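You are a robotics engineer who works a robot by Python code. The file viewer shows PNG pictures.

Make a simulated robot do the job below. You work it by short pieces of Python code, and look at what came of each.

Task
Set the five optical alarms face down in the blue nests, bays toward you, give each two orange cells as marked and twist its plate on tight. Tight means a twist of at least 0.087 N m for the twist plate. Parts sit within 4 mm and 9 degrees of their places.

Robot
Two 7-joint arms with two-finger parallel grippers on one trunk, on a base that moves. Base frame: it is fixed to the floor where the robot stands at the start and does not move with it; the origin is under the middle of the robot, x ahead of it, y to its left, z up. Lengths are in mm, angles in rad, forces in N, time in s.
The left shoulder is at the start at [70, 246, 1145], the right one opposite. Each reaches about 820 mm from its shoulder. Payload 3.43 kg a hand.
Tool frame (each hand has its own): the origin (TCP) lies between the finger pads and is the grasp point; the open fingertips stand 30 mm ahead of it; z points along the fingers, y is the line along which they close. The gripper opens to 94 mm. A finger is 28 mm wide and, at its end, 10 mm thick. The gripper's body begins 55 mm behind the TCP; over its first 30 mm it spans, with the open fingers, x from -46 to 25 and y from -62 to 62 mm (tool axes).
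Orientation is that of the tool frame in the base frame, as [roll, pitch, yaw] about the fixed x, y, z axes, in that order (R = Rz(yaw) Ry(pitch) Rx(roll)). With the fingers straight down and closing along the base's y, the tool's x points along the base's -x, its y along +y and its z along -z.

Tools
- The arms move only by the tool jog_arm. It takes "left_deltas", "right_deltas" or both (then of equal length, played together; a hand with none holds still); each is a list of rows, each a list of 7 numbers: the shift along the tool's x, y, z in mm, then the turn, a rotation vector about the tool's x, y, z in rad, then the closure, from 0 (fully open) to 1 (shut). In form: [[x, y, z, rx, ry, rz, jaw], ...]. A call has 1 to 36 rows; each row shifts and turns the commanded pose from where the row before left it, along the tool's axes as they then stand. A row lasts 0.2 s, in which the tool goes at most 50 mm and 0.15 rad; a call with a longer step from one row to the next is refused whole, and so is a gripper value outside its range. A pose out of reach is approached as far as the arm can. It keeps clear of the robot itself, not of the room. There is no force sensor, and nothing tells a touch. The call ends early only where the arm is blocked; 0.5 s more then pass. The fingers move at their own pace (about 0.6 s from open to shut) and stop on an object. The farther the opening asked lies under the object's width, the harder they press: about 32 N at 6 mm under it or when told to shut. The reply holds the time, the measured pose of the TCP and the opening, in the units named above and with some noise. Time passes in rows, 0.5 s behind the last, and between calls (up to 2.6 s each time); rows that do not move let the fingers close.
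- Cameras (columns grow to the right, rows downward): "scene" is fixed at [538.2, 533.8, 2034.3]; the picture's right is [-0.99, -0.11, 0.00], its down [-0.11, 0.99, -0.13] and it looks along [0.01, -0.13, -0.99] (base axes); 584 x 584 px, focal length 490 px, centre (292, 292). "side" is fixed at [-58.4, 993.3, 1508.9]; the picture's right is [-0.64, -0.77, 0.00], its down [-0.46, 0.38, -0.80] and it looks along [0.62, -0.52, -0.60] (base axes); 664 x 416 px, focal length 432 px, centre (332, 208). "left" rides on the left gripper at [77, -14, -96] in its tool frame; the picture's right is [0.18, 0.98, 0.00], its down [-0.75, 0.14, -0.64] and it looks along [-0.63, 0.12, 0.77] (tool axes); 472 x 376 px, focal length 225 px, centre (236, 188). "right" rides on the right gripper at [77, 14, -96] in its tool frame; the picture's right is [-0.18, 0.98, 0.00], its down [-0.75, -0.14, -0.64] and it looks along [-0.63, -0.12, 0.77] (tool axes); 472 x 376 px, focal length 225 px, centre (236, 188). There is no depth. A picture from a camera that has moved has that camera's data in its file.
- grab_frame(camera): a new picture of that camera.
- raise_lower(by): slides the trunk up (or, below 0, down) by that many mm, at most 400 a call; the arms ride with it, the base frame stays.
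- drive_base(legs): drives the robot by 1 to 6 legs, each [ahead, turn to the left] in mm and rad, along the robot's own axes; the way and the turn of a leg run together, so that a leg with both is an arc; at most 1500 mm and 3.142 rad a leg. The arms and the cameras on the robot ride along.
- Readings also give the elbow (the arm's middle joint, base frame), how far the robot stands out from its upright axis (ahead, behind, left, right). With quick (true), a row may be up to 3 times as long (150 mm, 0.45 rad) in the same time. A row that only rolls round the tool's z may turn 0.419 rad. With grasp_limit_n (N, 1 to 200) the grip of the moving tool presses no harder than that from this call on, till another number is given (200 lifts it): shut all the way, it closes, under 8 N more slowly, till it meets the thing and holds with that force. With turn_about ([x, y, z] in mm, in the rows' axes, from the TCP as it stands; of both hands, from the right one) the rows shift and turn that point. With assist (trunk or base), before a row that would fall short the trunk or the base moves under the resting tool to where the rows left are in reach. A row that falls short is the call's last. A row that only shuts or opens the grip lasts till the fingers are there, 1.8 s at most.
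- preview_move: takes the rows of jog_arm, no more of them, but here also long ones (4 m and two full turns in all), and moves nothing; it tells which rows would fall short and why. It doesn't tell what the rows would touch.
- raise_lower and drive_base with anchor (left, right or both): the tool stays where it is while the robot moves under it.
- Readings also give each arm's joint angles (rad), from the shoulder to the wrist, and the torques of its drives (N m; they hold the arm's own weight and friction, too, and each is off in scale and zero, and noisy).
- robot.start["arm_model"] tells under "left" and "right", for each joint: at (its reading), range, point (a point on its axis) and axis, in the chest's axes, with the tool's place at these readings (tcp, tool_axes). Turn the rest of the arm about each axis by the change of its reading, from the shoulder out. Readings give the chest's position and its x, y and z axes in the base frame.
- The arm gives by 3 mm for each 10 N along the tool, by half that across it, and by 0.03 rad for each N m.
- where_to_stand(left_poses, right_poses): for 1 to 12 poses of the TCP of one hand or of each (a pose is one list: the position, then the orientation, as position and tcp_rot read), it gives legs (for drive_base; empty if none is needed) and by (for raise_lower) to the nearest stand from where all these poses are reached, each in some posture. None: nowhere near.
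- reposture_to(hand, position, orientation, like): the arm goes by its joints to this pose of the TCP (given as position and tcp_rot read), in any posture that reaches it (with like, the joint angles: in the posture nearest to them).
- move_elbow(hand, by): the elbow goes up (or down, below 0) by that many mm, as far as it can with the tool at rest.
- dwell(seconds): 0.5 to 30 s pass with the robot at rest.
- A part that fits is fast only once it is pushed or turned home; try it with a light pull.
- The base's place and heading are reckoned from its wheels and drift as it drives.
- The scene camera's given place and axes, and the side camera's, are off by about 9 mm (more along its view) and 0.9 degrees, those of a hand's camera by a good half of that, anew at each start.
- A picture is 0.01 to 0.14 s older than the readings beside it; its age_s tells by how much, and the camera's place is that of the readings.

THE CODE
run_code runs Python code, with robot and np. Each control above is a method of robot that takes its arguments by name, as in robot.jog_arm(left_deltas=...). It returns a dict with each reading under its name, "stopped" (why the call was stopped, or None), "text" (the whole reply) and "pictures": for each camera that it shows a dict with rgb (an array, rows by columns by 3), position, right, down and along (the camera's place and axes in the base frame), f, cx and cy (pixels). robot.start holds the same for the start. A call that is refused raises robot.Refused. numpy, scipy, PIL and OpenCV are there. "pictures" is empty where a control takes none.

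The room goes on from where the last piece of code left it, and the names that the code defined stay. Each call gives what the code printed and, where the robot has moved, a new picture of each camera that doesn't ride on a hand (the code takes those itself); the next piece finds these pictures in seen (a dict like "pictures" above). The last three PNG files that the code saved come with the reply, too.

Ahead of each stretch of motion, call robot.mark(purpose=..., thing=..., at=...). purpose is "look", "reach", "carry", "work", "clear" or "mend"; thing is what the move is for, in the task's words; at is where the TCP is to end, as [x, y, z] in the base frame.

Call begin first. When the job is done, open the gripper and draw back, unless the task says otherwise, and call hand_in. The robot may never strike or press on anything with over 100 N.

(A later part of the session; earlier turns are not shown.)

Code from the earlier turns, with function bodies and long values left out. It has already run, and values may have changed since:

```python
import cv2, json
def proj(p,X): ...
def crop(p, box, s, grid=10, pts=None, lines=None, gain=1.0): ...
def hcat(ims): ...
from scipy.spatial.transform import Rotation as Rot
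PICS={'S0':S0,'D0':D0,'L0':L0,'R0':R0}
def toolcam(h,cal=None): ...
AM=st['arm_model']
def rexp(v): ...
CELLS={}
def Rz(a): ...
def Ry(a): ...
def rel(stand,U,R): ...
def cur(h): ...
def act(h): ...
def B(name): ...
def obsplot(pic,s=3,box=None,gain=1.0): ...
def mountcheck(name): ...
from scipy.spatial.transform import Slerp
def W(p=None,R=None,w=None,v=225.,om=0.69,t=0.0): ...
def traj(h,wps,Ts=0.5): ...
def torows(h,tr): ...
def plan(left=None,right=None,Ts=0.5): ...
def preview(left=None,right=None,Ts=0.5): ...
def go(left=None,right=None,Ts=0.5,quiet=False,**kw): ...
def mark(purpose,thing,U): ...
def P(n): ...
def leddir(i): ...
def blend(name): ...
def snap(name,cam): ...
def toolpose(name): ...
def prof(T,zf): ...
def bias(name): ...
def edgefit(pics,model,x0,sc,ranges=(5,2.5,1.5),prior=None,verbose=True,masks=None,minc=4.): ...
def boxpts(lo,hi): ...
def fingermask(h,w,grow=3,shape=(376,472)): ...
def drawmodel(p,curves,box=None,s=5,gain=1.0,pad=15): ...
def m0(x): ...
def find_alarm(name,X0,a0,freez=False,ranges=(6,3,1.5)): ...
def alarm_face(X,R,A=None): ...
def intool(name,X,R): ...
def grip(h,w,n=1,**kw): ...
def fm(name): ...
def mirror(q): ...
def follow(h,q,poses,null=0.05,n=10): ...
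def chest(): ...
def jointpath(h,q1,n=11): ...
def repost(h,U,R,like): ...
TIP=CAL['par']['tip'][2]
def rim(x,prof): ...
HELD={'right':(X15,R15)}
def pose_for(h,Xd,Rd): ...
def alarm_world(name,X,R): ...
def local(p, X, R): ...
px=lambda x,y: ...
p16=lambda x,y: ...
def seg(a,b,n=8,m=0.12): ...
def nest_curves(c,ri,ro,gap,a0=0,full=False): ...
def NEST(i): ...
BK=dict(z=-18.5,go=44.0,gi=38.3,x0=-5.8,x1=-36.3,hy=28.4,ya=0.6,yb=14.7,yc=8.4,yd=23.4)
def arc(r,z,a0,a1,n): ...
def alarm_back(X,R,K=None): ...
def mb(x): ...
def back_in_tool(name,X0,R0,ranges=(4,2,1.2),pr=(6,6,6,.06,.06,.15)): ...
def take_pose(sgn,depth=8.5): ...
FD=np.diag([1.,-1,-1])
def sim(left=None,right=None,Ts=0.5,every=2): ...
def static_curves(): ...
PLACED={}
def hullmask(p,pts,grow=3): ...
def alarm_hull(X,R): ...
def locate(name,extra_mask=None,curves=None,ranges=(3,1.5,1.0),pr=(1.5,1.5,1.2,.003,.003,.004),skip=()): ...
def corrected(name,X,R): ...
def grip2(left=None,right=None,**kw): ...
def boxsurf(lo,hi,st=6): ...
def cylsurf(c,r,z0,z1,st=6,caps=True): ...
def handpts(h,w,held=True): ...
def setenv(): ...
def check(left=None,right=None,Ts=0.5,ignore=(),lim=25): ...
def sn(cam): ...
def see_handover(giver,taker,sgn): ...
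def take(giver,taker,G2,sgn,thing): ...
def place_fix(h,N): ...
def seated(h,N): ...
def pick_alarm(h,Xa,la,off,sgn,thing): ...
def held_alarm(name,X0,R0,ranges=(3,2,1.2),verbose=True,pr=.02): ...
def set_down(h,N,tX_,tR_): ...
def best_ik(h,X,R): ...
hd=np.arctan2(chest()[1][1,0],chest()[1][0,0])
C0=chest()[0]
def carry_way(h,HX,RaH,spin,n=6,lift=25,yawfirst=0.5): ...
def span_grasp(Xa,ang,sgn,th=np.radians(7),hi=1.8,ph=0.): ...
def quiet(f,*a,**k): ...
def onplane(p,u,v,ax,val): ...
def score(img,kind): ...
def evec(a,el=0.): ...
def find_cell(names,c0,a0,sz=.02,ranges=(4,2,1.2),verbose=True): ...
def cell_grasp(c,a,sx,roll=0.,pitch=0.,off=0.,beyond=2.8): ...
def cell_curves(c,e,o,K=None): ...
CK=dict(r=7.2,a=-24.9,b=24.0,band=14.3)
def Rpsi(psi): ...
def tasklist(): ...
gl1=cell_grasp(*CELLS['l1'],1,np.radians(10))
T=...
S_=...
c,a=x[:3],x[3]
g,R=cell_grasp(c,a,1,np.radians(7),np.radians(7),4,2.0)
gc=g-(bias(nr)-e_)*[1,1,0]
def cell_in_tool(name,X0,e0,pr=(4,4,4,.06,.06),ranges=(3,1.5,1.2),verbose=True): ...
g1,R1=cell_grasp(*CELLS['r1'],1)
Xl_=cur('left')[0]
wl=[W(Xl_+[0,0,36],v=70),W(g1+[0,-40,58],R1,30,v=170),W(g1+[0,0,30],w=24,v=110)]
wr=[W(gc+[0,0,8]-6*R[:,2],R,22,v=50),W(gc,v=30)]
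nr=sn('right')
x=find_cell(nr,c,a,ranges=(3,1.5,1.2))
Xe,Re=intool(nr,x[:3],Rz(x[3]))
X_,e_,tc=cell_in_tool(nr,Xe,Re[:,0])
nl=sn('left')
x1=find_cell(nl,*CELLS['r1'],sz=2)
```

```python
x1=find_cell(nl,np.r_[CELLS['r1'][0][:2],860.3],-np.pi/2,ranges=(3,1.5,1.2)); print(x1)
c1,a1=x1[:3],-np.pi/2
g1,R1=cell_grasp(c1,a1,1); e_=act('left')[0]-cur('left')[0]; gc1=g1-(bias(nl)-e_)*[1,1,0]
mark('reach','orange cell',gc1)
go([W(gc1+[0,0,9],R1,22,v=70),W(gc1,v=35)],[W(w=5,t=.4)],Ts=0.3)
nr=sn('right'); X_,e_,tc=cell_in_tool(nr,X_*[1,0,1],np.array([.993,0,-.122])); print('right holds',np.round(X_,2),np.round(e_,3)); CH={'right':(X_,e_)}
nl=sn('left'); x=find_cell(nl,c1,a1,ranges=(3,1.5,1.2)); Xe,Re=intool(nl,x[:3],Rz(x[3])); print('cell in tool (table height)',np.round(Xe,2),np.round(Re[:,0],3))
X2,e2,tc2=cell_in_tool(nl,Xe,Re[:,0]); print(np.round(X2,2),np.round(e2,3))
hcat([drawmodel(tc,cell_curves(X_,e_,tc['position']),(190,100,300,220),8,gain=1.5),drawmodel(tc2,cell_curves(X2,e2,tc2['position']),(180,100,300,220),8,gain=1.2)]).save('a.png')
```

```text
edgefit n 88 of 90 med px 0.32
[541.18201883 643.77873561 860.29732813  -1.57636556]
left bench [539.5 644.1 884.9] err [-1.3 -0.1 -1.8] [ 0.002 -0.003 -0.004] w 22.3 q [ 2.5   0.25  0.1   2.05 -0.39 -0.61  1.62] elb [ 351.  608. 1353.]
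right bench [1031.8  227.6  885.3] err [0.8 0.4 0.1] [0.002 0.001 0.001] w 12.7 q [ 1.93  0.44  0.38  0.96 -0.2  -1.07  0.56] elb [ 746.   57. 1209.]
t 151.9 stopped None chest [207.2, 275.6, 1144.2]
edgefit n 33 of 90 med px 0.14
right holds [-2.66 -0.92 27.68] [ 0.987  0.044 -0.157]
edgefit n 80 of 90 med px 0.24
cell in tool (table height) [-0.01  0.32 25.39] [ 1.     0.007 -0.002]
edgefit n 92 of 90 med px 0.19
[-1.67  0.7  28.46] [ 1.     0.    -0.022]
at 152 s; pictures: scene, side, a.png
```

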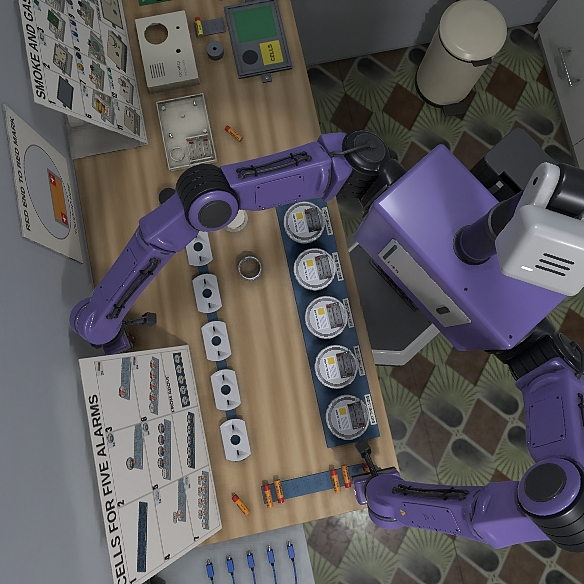

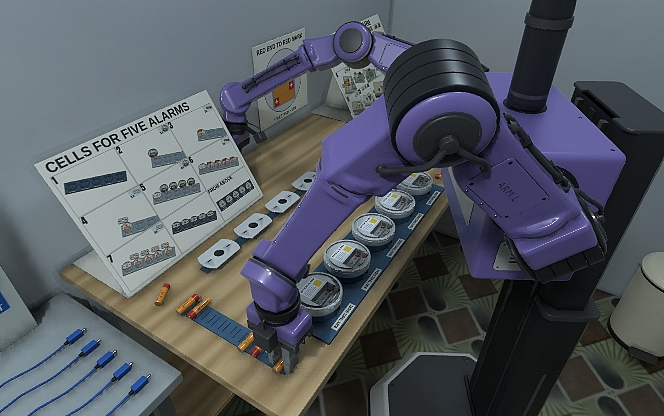

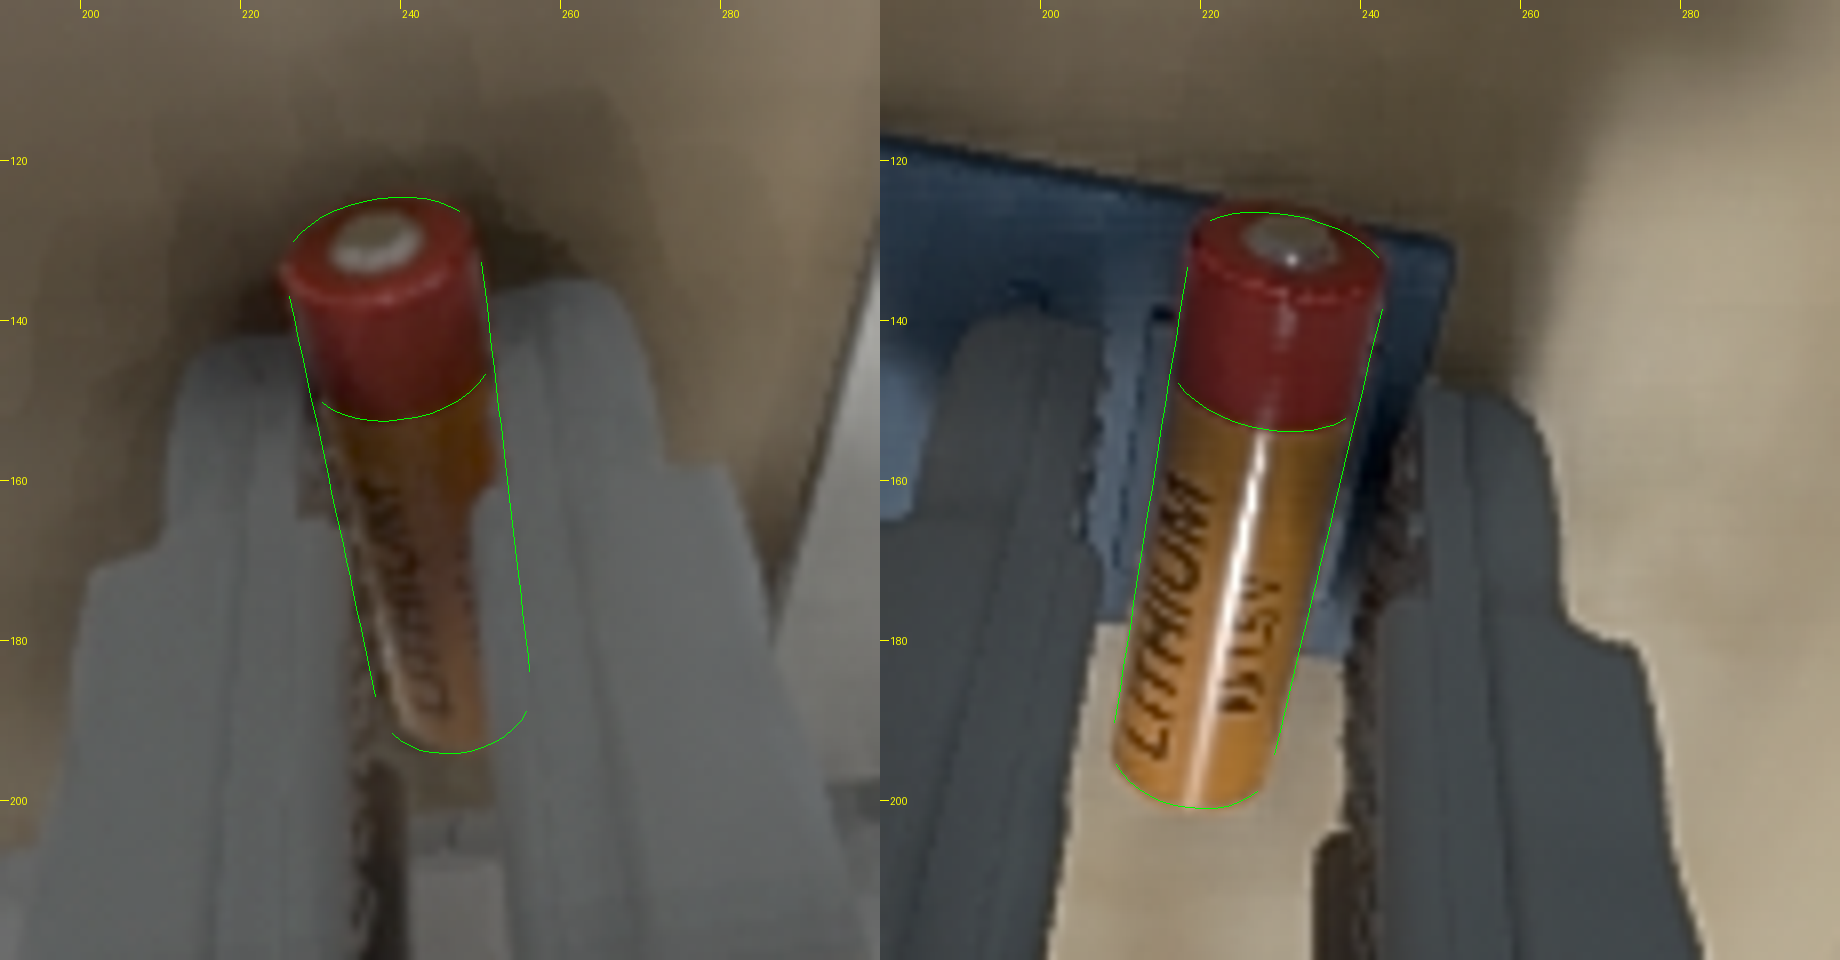

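```python
def cell_curves(c,e,o,K=None):
    K=K or CK; r=K['r']; d=o-c; d=d-e*(d@e); D=np.linalg.norm(d); d/=D; s=np.cross(e,d); al=np.arccos(r/D)
    ring=lambda t,a0,a1,n=14,rr=r:np.array([c+t*e+rr*(np.cos(x)*d+np.sin(x)*s) for x in np.linspace(a0,a1,n)])
    def sgn(q,toward):
        m=len(q)//2; return int(np.sign(np.cross(q[m]-q[m-1],q[m]-o)@toward))
    out=[]
    for sg in(1,-1):
        q=r*(np.cos(al)*d+sg*np.sin(al)*s); out.append((seg(c+K['a']*e+q,c+K['b']*e+q,24,.04),'rgb',0))
    q=ring(K['band'],-al*.7,al*.7); out.append((q,'rg',sgn(q,e)))
    for t,sg in((K['a'],-1),(K['b'],1)):
        seen_=(o-c-t*e)@e*sg>0
        q=ring(t,np.pi-al*.7,np.pi+al*.7) if seen_ and sg>0 else ring(t,-al*.7,al*.7)
        out.append((q,'rg',sgn(q,-sg*e)))
    return out
def held_cell(name,X0,e0):
    """cell between closed pads: y is 0; ends and band give the place"""
    h=PICS[name]['cam']; tc=dict(toolcam(h)); tc['rgb']=PICS[name]['rgb']; e0=e0*[1,0,1]
    ee=lambda y:(lambda v:v/np.linalg.norm(v))(e0+[0,0,y[3]])
    def model(y):
        cs=cell_curves(X0*[1,0,1]+y[:3],ee(y),tc['position']); k=slice(-8,None) if e0[0]>0 else slice(0,8)
        return [(cs[0][0][k],'rgb',0),(cs[1][0][k],'rgb',0)]+[(c_[0][3:-3],)+c_[1:] if (i==2)==(e0[0]>0) else c_ for i,c_ in enumerate(cs[2:])]
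    y=edgefit([tc],model,[0]*4,[1,1,1,.02],ranges=(3,1.5,1.2),prior=np.array([3,.3,.4,.006]))
    return X0*[1,0,1]+y[:3],ee(y),tc
X2,e2,tc2=cell_in_tool(nl,Xe,Re[:,0]); print(np.round(X2,2),np.round(e2,3))
X_,e_,tc=held_cell(nr,np.array([-2.4,0,27.2]),np.array([.993,0,-.122])); print(np.round(X_,2),np.round(e_,3)); CH={'right':(X_,e_)}
for k in [n for n in PICS if n[0]=='L'][-2:]: print(k,find_cell(k,c1,a1,sz=3,ranges=(3,1.5,1.2)))
hcat([drawmodel(tc,cell_curves(X_,e_,tc['position']),(190,100,300,220),8,gain=1.5),drawmodel(tc2,cell_curves(X2,e2,tc2['position']),(180,100,300,220),8,gain=1.2)]).save('a.png')
```

```text
edgefit n 92 of 90 med px 0.23
[-0.08  0.54 26.47] [ 0.999 -0.002 -0.042]
edgefit n 46 of 52 med px 0.17
[-2.46 -0.08 27.29] [ 0.988  0.    -0.154]
edgefit n 85 of 90 med px 0.16
L82 [540.86154811 646.26312396 855.35925815  -1.57305717]
edgefit n 88 of 90 med px 0.16
L84 [539.5736478  646.81760805 855.76419735  -1.57456717]
at 152 s; pictures: a.png
```

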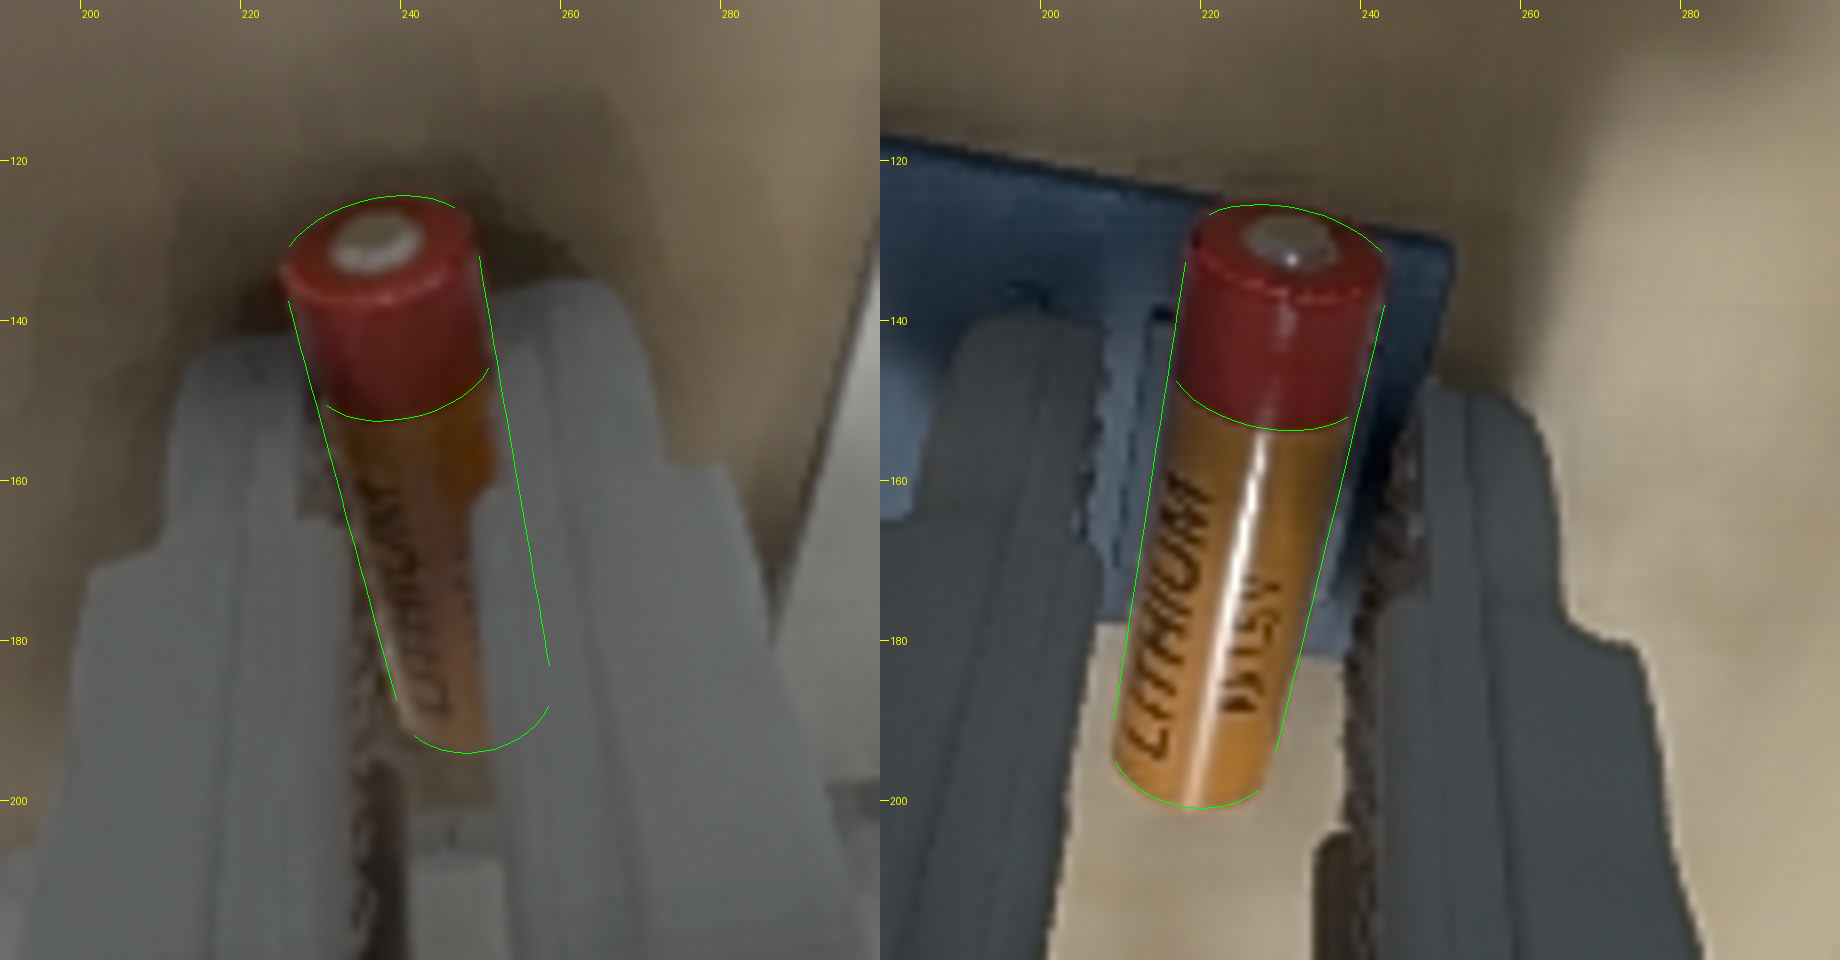

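```python
ps=[B('L82'),B('L84')]
y=edgefit(ps,lambda y:[cv+((i,),) for i,p in enumerate(ps) for cv in cell_curves(np.r_[y[0+i],y[2],860.3],evec(-np.pi/2),p['position'],dict(r=y[3],a=-24.9+y[4],b=24-y[4],band=y[5]))],[541,540,643.8,7.1,0,14.3],[1]*6,masks=[fm('L82'),fm('L84')],ranges=(2,1.2,1.2)); print(np.round(y,2))
grip('left',5)
nl=sn('left'); X2,e2,tc2=held_cell(nl,np.array([0,0,25.6]),np.array([1.,0,0])); print(np.round(X2,2),np.round(e2,3)); CH['left']=(X2,e2)
drawmodel(tc2,cell_curves(X2,e2,tc2['position']),(180,100,300,220),8,gain=1.2).save('a.png')
S2=(C0[0],C0[1],hd,1145)
for N in(3,4,5): print(N,[(ps_,)+tuple(np.round(v,2) for v in best_ik('right',*rel(S2,NEST(N)+[-13,0,52],Rpsi(ps_)))) for ps_ in(90,-90)])
```

```text
edgefit n 179 of 180 med px 0.17
[541.08 539.85 643.02   6.88   0.27  13.06]
left bench [539.5 644.2 885.2] err [-1.3 -0.  -1.5] [ 0.002 -0.002 -0.004] w 13.2 q [ 2.51  0.25  0.1   2.05 -0.39 -0.6   1.62] elb [ 352.  607. 1352.]
right bench [1031.9  227.7  885. ] err [ 0.9  0.5 -0.2] [0.002 0.003 0.001] w 12.7 q [ 1.93  0.44  0.38  0.96 -0.2  -1.07  0.56] elb [ 746.   57. 1209.]
t 152.8 stopped None chest [207.4, 275.7, 1144.1]
edgefit n 51 of 52 med px 0.11
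[ 0.71  0.22 24.96] [ 0.999  0.    -0.049]
3 [(90, np.float64(0.05), array([ 1.92,  0.6 ,  1.2 ,  2.46, -1.08, -1.48,  1.17])), (-90, np.float64(0.02), array([ 2.94, -0.21,  0.7 ,  2.46,  0.19, -0.46,  2.86]))]
4 [(90, np.float64(-0.81), array([ 0.68,  0.77,  2.2 ,  2.49, -0.57, -2.84,  1.74])), (-90, np.float64(-0.82), array([ 2.95, -0.31,  0.46,  2.49,  0.55, -0.59,  2.38]))]
5 [(90, np.float64(-1.4), array([ 0.15,  1.86,  2.55,  2.49, -1.01, -1.46,  0.12])), (-90, np.float64(-1.43), array([ 2.95,  0.82, -0.23,  2.49, -0.82, -1.01,  2.97]))]
at 153 s; pictures: scene, side, a.png
```

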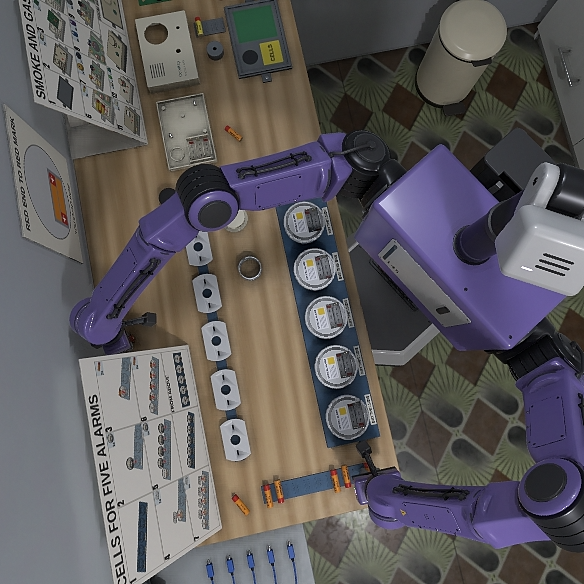

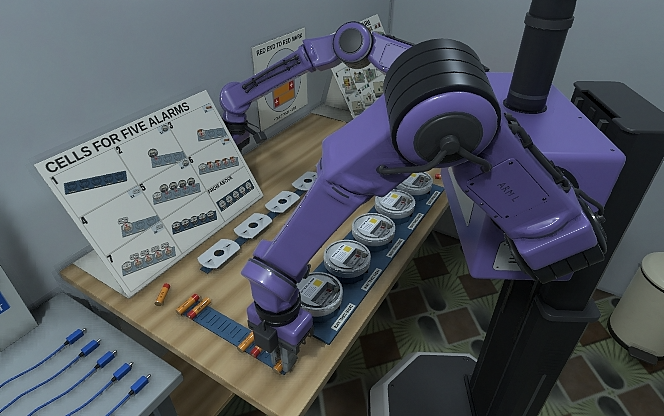

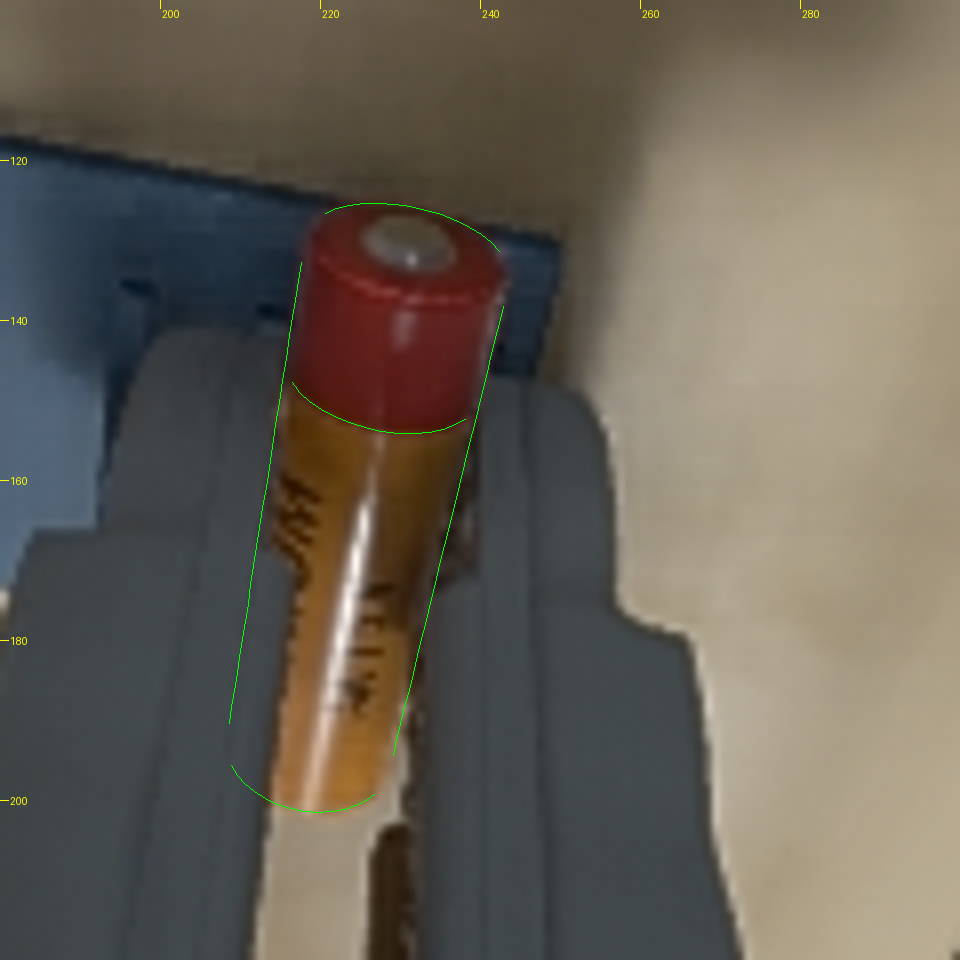

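```python
CK=dict(r=7.05,a=-24.7,b=23.8,band=13.4)
def held_cell(name,X0,e0,verbose=True):
    h=PICS[name]['cam']; tc=dict(toolcam(h)); tc['rgb']=PICS[name]['rgb']; e0=e0*[1,0,1]
    ee=lambda y:(lambda v:v/np.linalg.norm(v))(e0+[0,0,y[3]])
    def model(y):
        cs=cell_curves(X0*[1,0,1]+y[:3],ee(y),tc['position']); k=slice(-7,None) if e0[0]>0 else slice(0,7)
        return [(cs[0][0][k],'rgb',0),(cs[1][0][k],'rgb',0)]+[(c_[0][3:-3],)+c_[1:] if (i==1)==(e0[0]>0) and i>0 or (i==0 and e0[0]<0) else c_ for i,c_ in enumerate(cs[2:])]
    y=edgefit([tc],model,[0]*4,[1,1,1,.02],ranges=(3,1.5,1.2),prior=np.array([3,.3,.15,.002]),verbose=verbose)
    return X0*[1,0,1]+y[:3],ee(y),tc
CH['left']=held_cell(nl,np.array([0,0,25.5]),np.array([1.,0,0]))[:2]; CH['right']=held_cell(nr,np.array([-2.4,0,27.2]),np.array([.993,0,-.122]))[:2]; print(CH)
def cellpts():
    return np.array([[t,7.1*np.cos(a),7.1*np.sin(a)] for t in np.linspace(-25,25,11) for a in np.linspace(0,6.283,12)])
CPTS=cellpts()
def frame_e(e):
    y=np.cross([0,0,1.],e); y/=np.linalg.norm(y); return np.stack([e,y,np.cross(e,y)],1)
def hold(h,X,e): CH[h]=(X,e); HELD[h]=(X,frame_e(e),CPTS)
for h in CH: hold(h,*CH[h])
CHAN={'in':(-13.0,1.),'out':(-28.4,-1.)}
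def drop_pose(h,A,ch,gap=0.7,along=0.6):
    """tool pose that holds the cell level over its channel, the fingertips gap above the back; A: alarm pose"""
    X,e=CH[h]; x0,sg=CHAN[ch]; sx=np.sign(e[0])
    Rt=np.stack([[0,sg*sx,0],np.cross([0,0,1.],[0,sg*sx,0]),[0,0,1.]],1)   # tool axes in the alarm's frame
    pit=np.arctan2(-e[2]*sx,e[0]*sx); Rt=Rt@Ry(-pit)
    low=TIP*np.cos(pit)+14*abs(np.sin(pit)); Xt=np.array([x0,sg*along,0])-Rt@X; Xt[2]=BK['z']-gap-low
    return A[0]+A[1]@Xt,A[1]@Rt
def cellmask(tc,X,e,grow=3):
    q=proj(tc,X+CPTS@frame_e(e).T); m=np.zeros(tc['rgb'].shape[:2],np.uint8); cv2.fillConvexPoly(m,cv2.convexHull(q.astype(np.int32)),1); return cv2.dilate(m,np.ones((2*grow+1,)*2,np.uint8))>0
def see_alarm(h,N,n=None,ranges=(4,2,1.2),verbose=True,extra=None):
    """pose of the alarm in nest N in the tool's frame"""
    n=n or sn(h); tc=dict(toolcam(h)); tc['rgb']=PICS[n]['rgb']; X0,R0=intool(n,*PLACED[N]); m=fm(n)>0
    if HELD.get(h) is not None and h in CH and CH[h] is not None: m=m|cellmask(tc,*CH[h])
    if extra is not None: m=m|extra
    x=edgefit([tc],lambda x:alarm_back(X0+R0@x[:3],R0@rexp(x[3:])),[0]*6,[1,1,1,.02,.02,.02],masks=[m],ranges=ranges,prior=np.array([4,4,1.5,.003,.003,.05]),verbose=verbose)
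    if verbose: print('alarm',N,'seen off by (its axes)',np.round(x[:3],2),np.round(x[3:],3))
    return n,X0+R0@x[:3],R0@rexp(x[3:]),tc
dp=drop_pose('left',PLACED[1],'in'); print(dp)
Xl_=cur('left')[0]; Xr,Rr_=cur('right')
wl=[W(Xl_+[0,0,22],v=70),W(np.r_[Xl_[0]+2,Xl_[1]-35,dp[0][2]+20],v=150),W(dp[0]+[0,12,19],dp[1],v=170),W(dp[0]+[0,0,13],v=60)]
dr=drop_pose('right',PLACED[4],'in'); print(dr)
Rm=Slerp([0,1],Rot.from_matrix(np.array([Rr_,dr[1]])))(0.75).as_matrix()
wr=[W(Xr-25*Rr_[:,2],v=60),W(np.array([975,205,945]),v=140),W(np.array([760,180,955]),Rm,v=180)]
check(wl,wr); preview(wl,wr)
```

```text
edgefit n 54 of 50 med px 0.17
edgefit n 49 of 50 med px 0.19
{'right': (array([-2.35742055, -0.11021179, 27.26219407]), array([ 0.99248819,  0.        , -0.12234045])), 'left': (array([ 0.43505476,  0.27892169, 25.50125994]), array([ 0.99999951,  0.        , -0.00098584]))}
(array([549.54646723, 505.68592691, 926.92552789]), array([[ 0.        , -1.        ,  0.        ],
       [-0.99999951,  0.        ,  0.00098584],
       [-0.00098584,  0.        , -0.99999951]]))
(array([549.14940672, 154.45297224, 928.40549192]), array([[ 0.        , -1.        ,  0.        ],
       [-0.99248819,  0.        ,  0.12234045],
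       [-0.12234045,  0.        , -0.99248819]]))
rows 15 
  l-table: 0:6 1:14 
  r-table: 0:2 1:9 2:20 
  r-sheet1: 0:16 1:17 2:19 3:22 4:22 5:21 
  r-wall: 0:15 1:15 2:19 
  r-base1: 0:22 
  l-placed1: 4:23 5:17 6:16 7:14 8:11 9:10 10:10 11:10 12:10 13:10 14:10
15 rows: every row is in reach
at 153 s; pictures: scene, side
```

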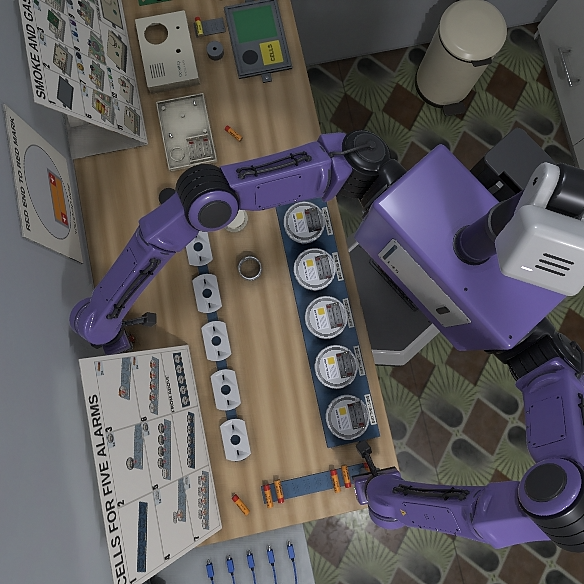

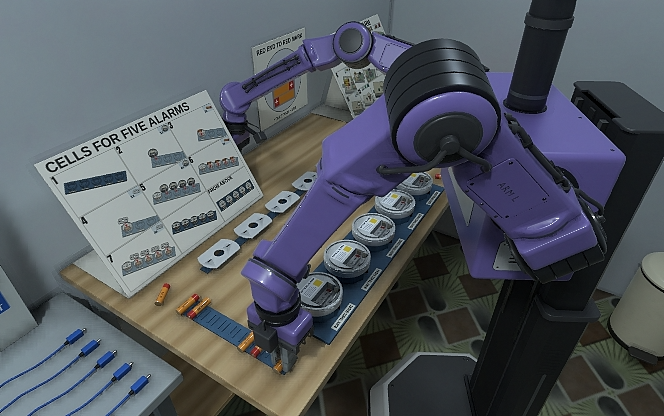

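```python
mark('carry','orange cell',dp[0])
go(wl,wr,Ts=0.4)
n=sn('left'); X,e,tc=held_cell(n,*CH['left']); print('slip',np.round(X-CH['left'][0],2))
n,Xa,Ra,tc=see_alarm('left',1,n)
nr=sn('right'); X,e,tcr=held_cell(nr,*CH['right']); print('slip right',np.round(X-CH['right'][0],2))
hcat([drawmodel(tc,alarm_back(Xa,Ra)+cell_curves(*CH['left'],tc['position']),(130,70,290,240),6,gain=1.3),crop(PICS[nr],(100,0,400,260),3,20)]).save('a.png')
```

```text
left bench [550.  507.3 938.2] err [ 0.5  1.6 -1.7] [ 0.001 -0.003 -0.004] w 13.2 q [ 2.71  0.04  0.4   2.22 -0.22 -0.65  1.9 ] elb [ 348.  526. 1397.]
right bench [758.9 179.7 954.2] err [-1.1 -0.3 -0.8] [0.006 0.002 0.003] w 12.7 q [ 2.81  0.74  0.14  2.27 -0.78 -0.88  0.2 ] elb [ 644.  -95. 1341.]
t 156.1 stopped None chest [208.3, 276.1, 1145.8]
edgefit n 52 of 50 med px 0.17
slip [-0.02 -0.05  0.07]
edgefit n 171 of 260 med px 0.13
alarm 1 seen off by (its axes) [ 0.89 -0.46 -1.46] [-0.004 -0.002 -0.003]
edgefit n 52 of 50 med px 0.13
slip right [-1.96 -0.19  3.7 ]
at 156 s; pictures: scene, side, a.png
```

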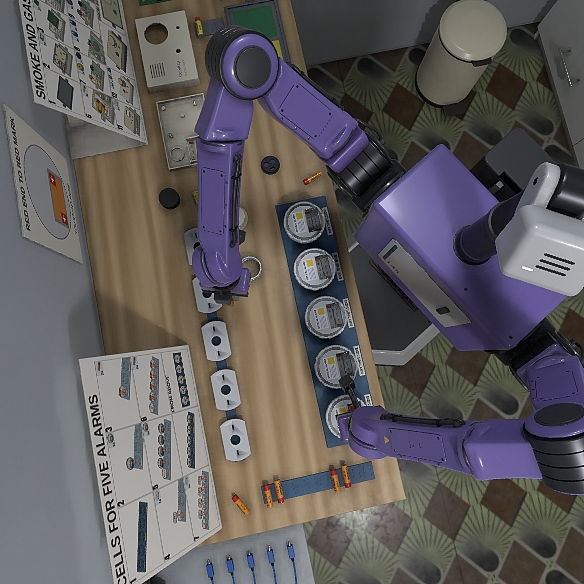

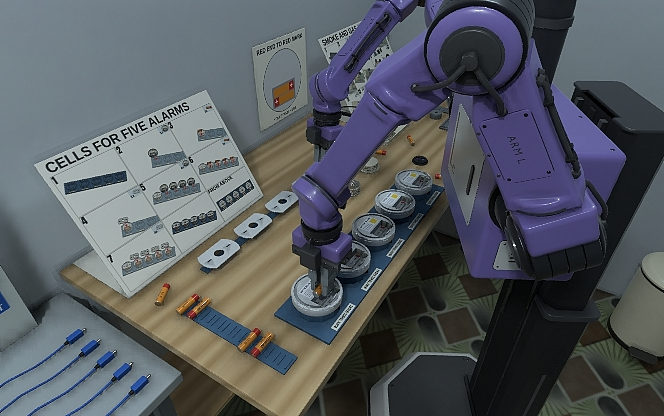

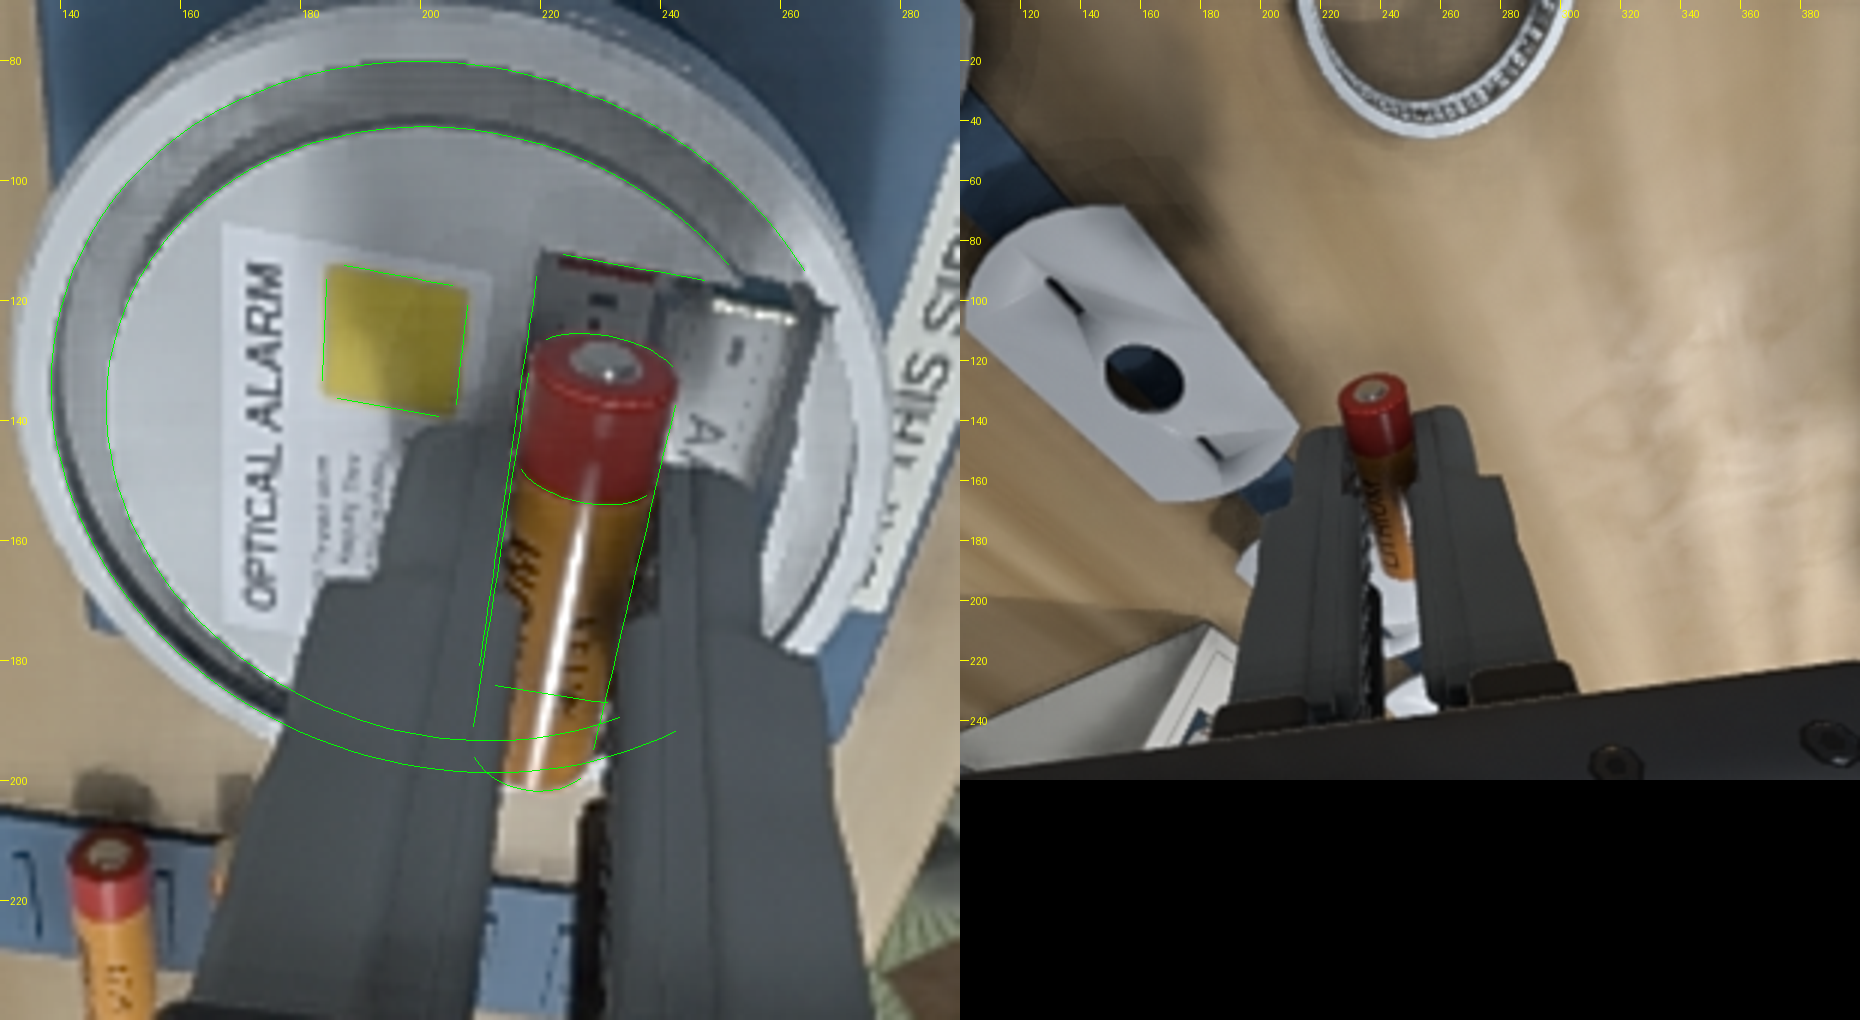

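```python
def cmd_alarm(h,Xa,Ra,k=0.4):
    Xc,Rc=cur(h); e=act(h)[0]-Xc; return Xc+Rc@Xa+k*e,Rc@Ra
def level(A):
    a=np.arctan2(A[1][1,0],A[1][0,0]); return A[0],Rz(a)@FD
def cell_rel(h,Xa,Ra):
    X,e=CH[h]; return Ra.T@(X-Xa),Ra.T@e,(Ra.T@(np.array([0,0,TIP])-Xa))[2]
A=level(cmd_alarm('left',Xa,Ra)); dp=drop_pose('left',A,'in'); print(dp[0],cur('left')[0])
go([W(dp[0]+[0,0,5],dp[1],v=35),W(dp[0],v=20)],Ts=0.25)
n,Xa,Ra,tc=see_alarm('left',1); print('cell in alarm frame, tips z',[np.round(v,2) for v in cell_rel('left',Xa,Ra)])
drawmodel(tc,alarm_back(Xa,Ra),(130,70,290,240),6,gain=1.3).save('a.png')
d=sn('side'); q=proj(B(d),NEST(1)+[-13,0,25]); crop(PICS[d],(q[0]-35,q[1]-35,q[0]+35,q[1]+35),12,10,gain=1.3).save('b.png')
```

```text
[549.30696207 505.93502333 928.87630867] [549.54646723 505.68592691 939.92552789]
left bench [548.8 505.3 927.3] err [-0.5 -0.6 -1.6] [ 0.001 -0.003 -0.001] w 13.2 q [ 2.68  0.02  0.39  2.22 -0.23 -0.61  1.9 ] elb [ 359.  523. 1393.]
right bench [759.3 179.8 954.1] err [-0.7 -0.2 -0.9] [0.006 0.002 0.003] w 12.7 q [ 2.81  0.74  0.14  2.27 -0.78 -0.88  0.2 ] elb [ 644.  -95. 1341.]
t 157.2 stopped None chest [208.5, 276.2, 1145.9]
edgefit n 161 of 260 med px 0.12
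alarm 1 seen off by (its axes) [-0.18  0.25 -0.98] [-0.006 -0.002 -0.003]
cell in alarm frame, tips z [array([-12.79,   1.14, -22.22]), array([0.  , 1.  , 0.01]), np.float64(-18.57)]
at 157 s; pictures: scene, side, a.png, b.png
```

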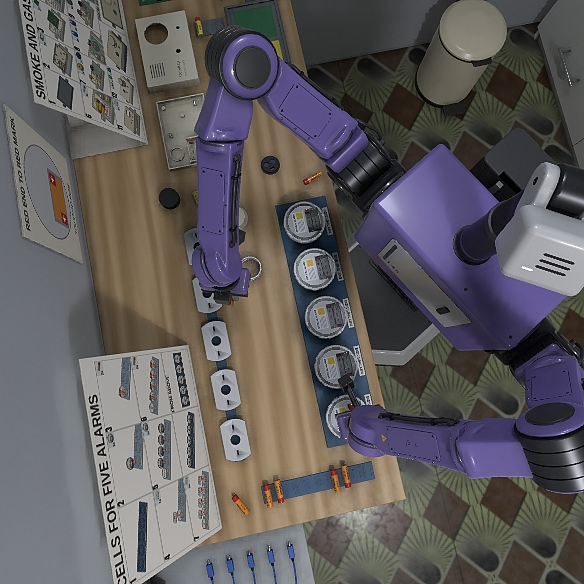

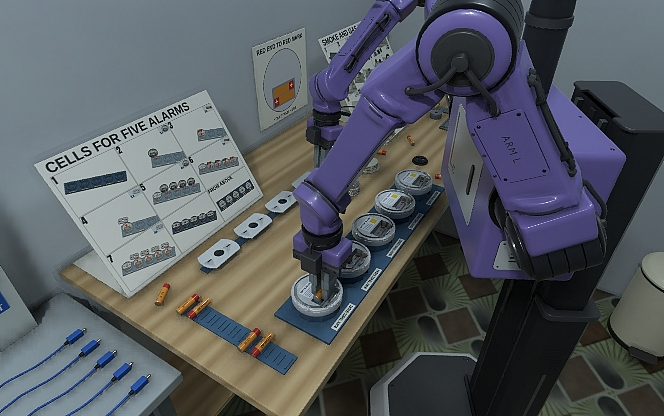

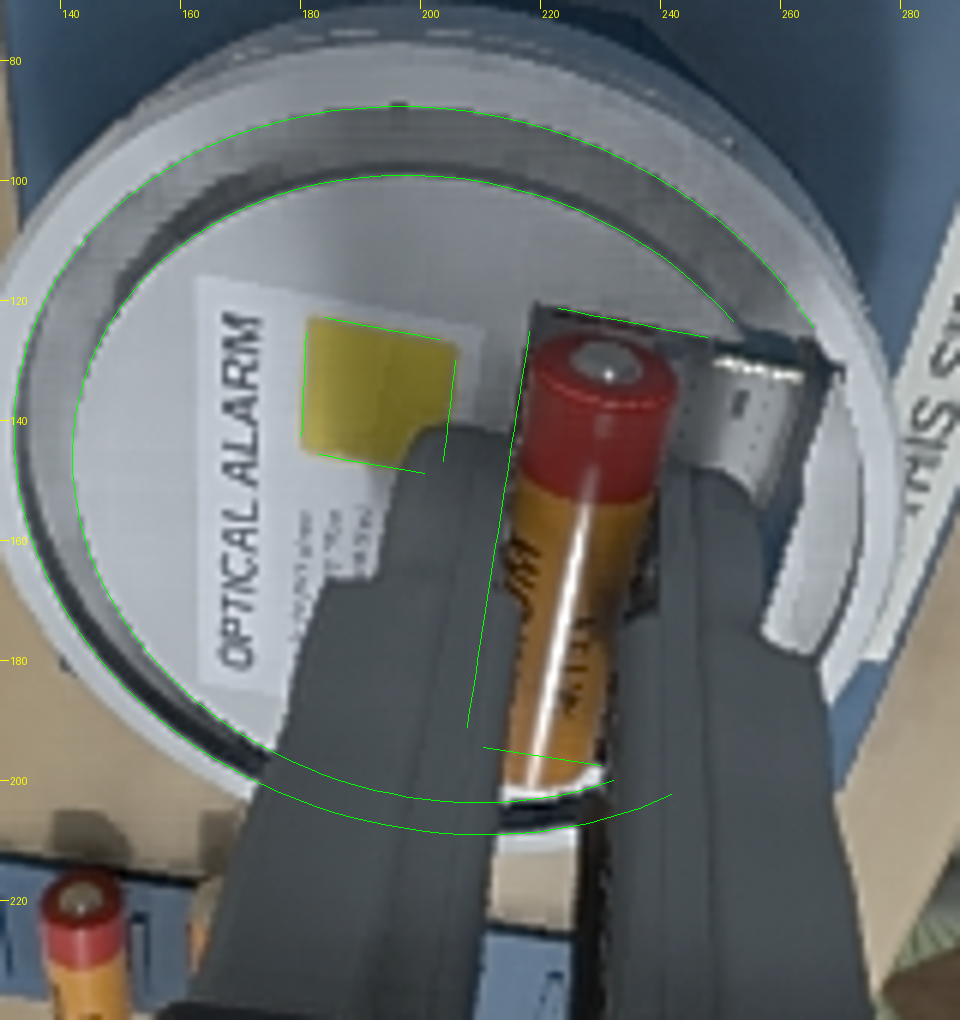

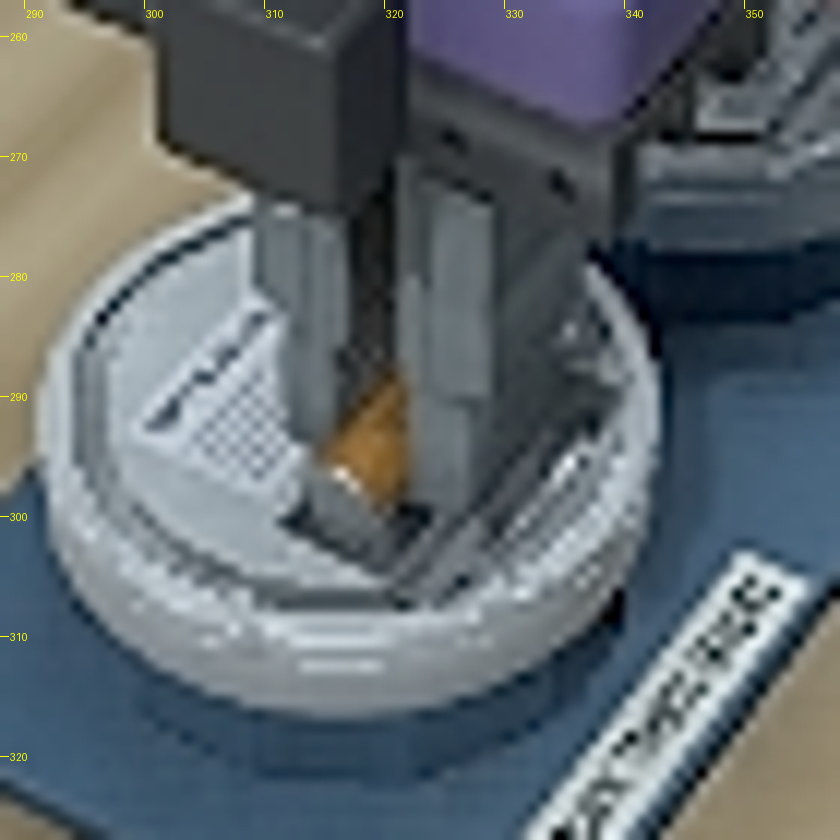

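```python
mark('work','orange cell',cur('left')[0])
grip('left',19); HELD['left']=None; CH['left']=None
n,Xa,Ra,tc=see_alarm('left',1)
def cell_in_bay(tc,Xa,Ra,ch,z0=-13,verbose=True,mask=None):
    x0,sg=CHAN[ch]; p=local(tc,Xa,Ra); p['rgb']=tc['rgb']
    return p
p=cell_in_bay(tc,Xa,Ra,'in')
seat=cell_curves(np.array([-13,1.8,-10.8]),np.array([0,1.,0]),p['position'])
hcat([crop(p,(180,100,290,220),8,10,gain=1.4),drawmodel(p,seat,(180,100,290,220),8,gain=1.4)]).save('a.png')
d=sn('side'); q=proj(B(d),NEST(1)+[-13,0,25]); crop(PICS[d],(q[0]-35,q[1]-35,q[0]+35,q[1]+35),12,10,gain=1.3).save('b.png')
```

```text
left bench [548.4 505.4 927.4] err [-0.9 -0.5 -1.5] [ 0.001 -0.005 -0.001] w 18.9 q [ 2.68  0.02  0.39  2.22 -0.23 -0.61  1.9 ] elb [ 359.  523. 1393.]
right bench [759.2 179.9 954.1] err [-0.8 -0.  -0.9] [0.004 0.002 0.003] w 12.7 q [ 2.81  0.74  0.14  2.27 -0.78 -0.88  0.2 ] elb [ 644.  -95. 1341.]
t 157.9 stopped None chest [208.3, 276.2, 1145.8]
edgefit n 192 of 260 med px 0.12
alarm 1 seen off by (its axes) [ 0.99  0.16 -0.93] [-0.005  0.001 -0.006]
at 158 s; pictures: scene, side, a.png, b.png
```

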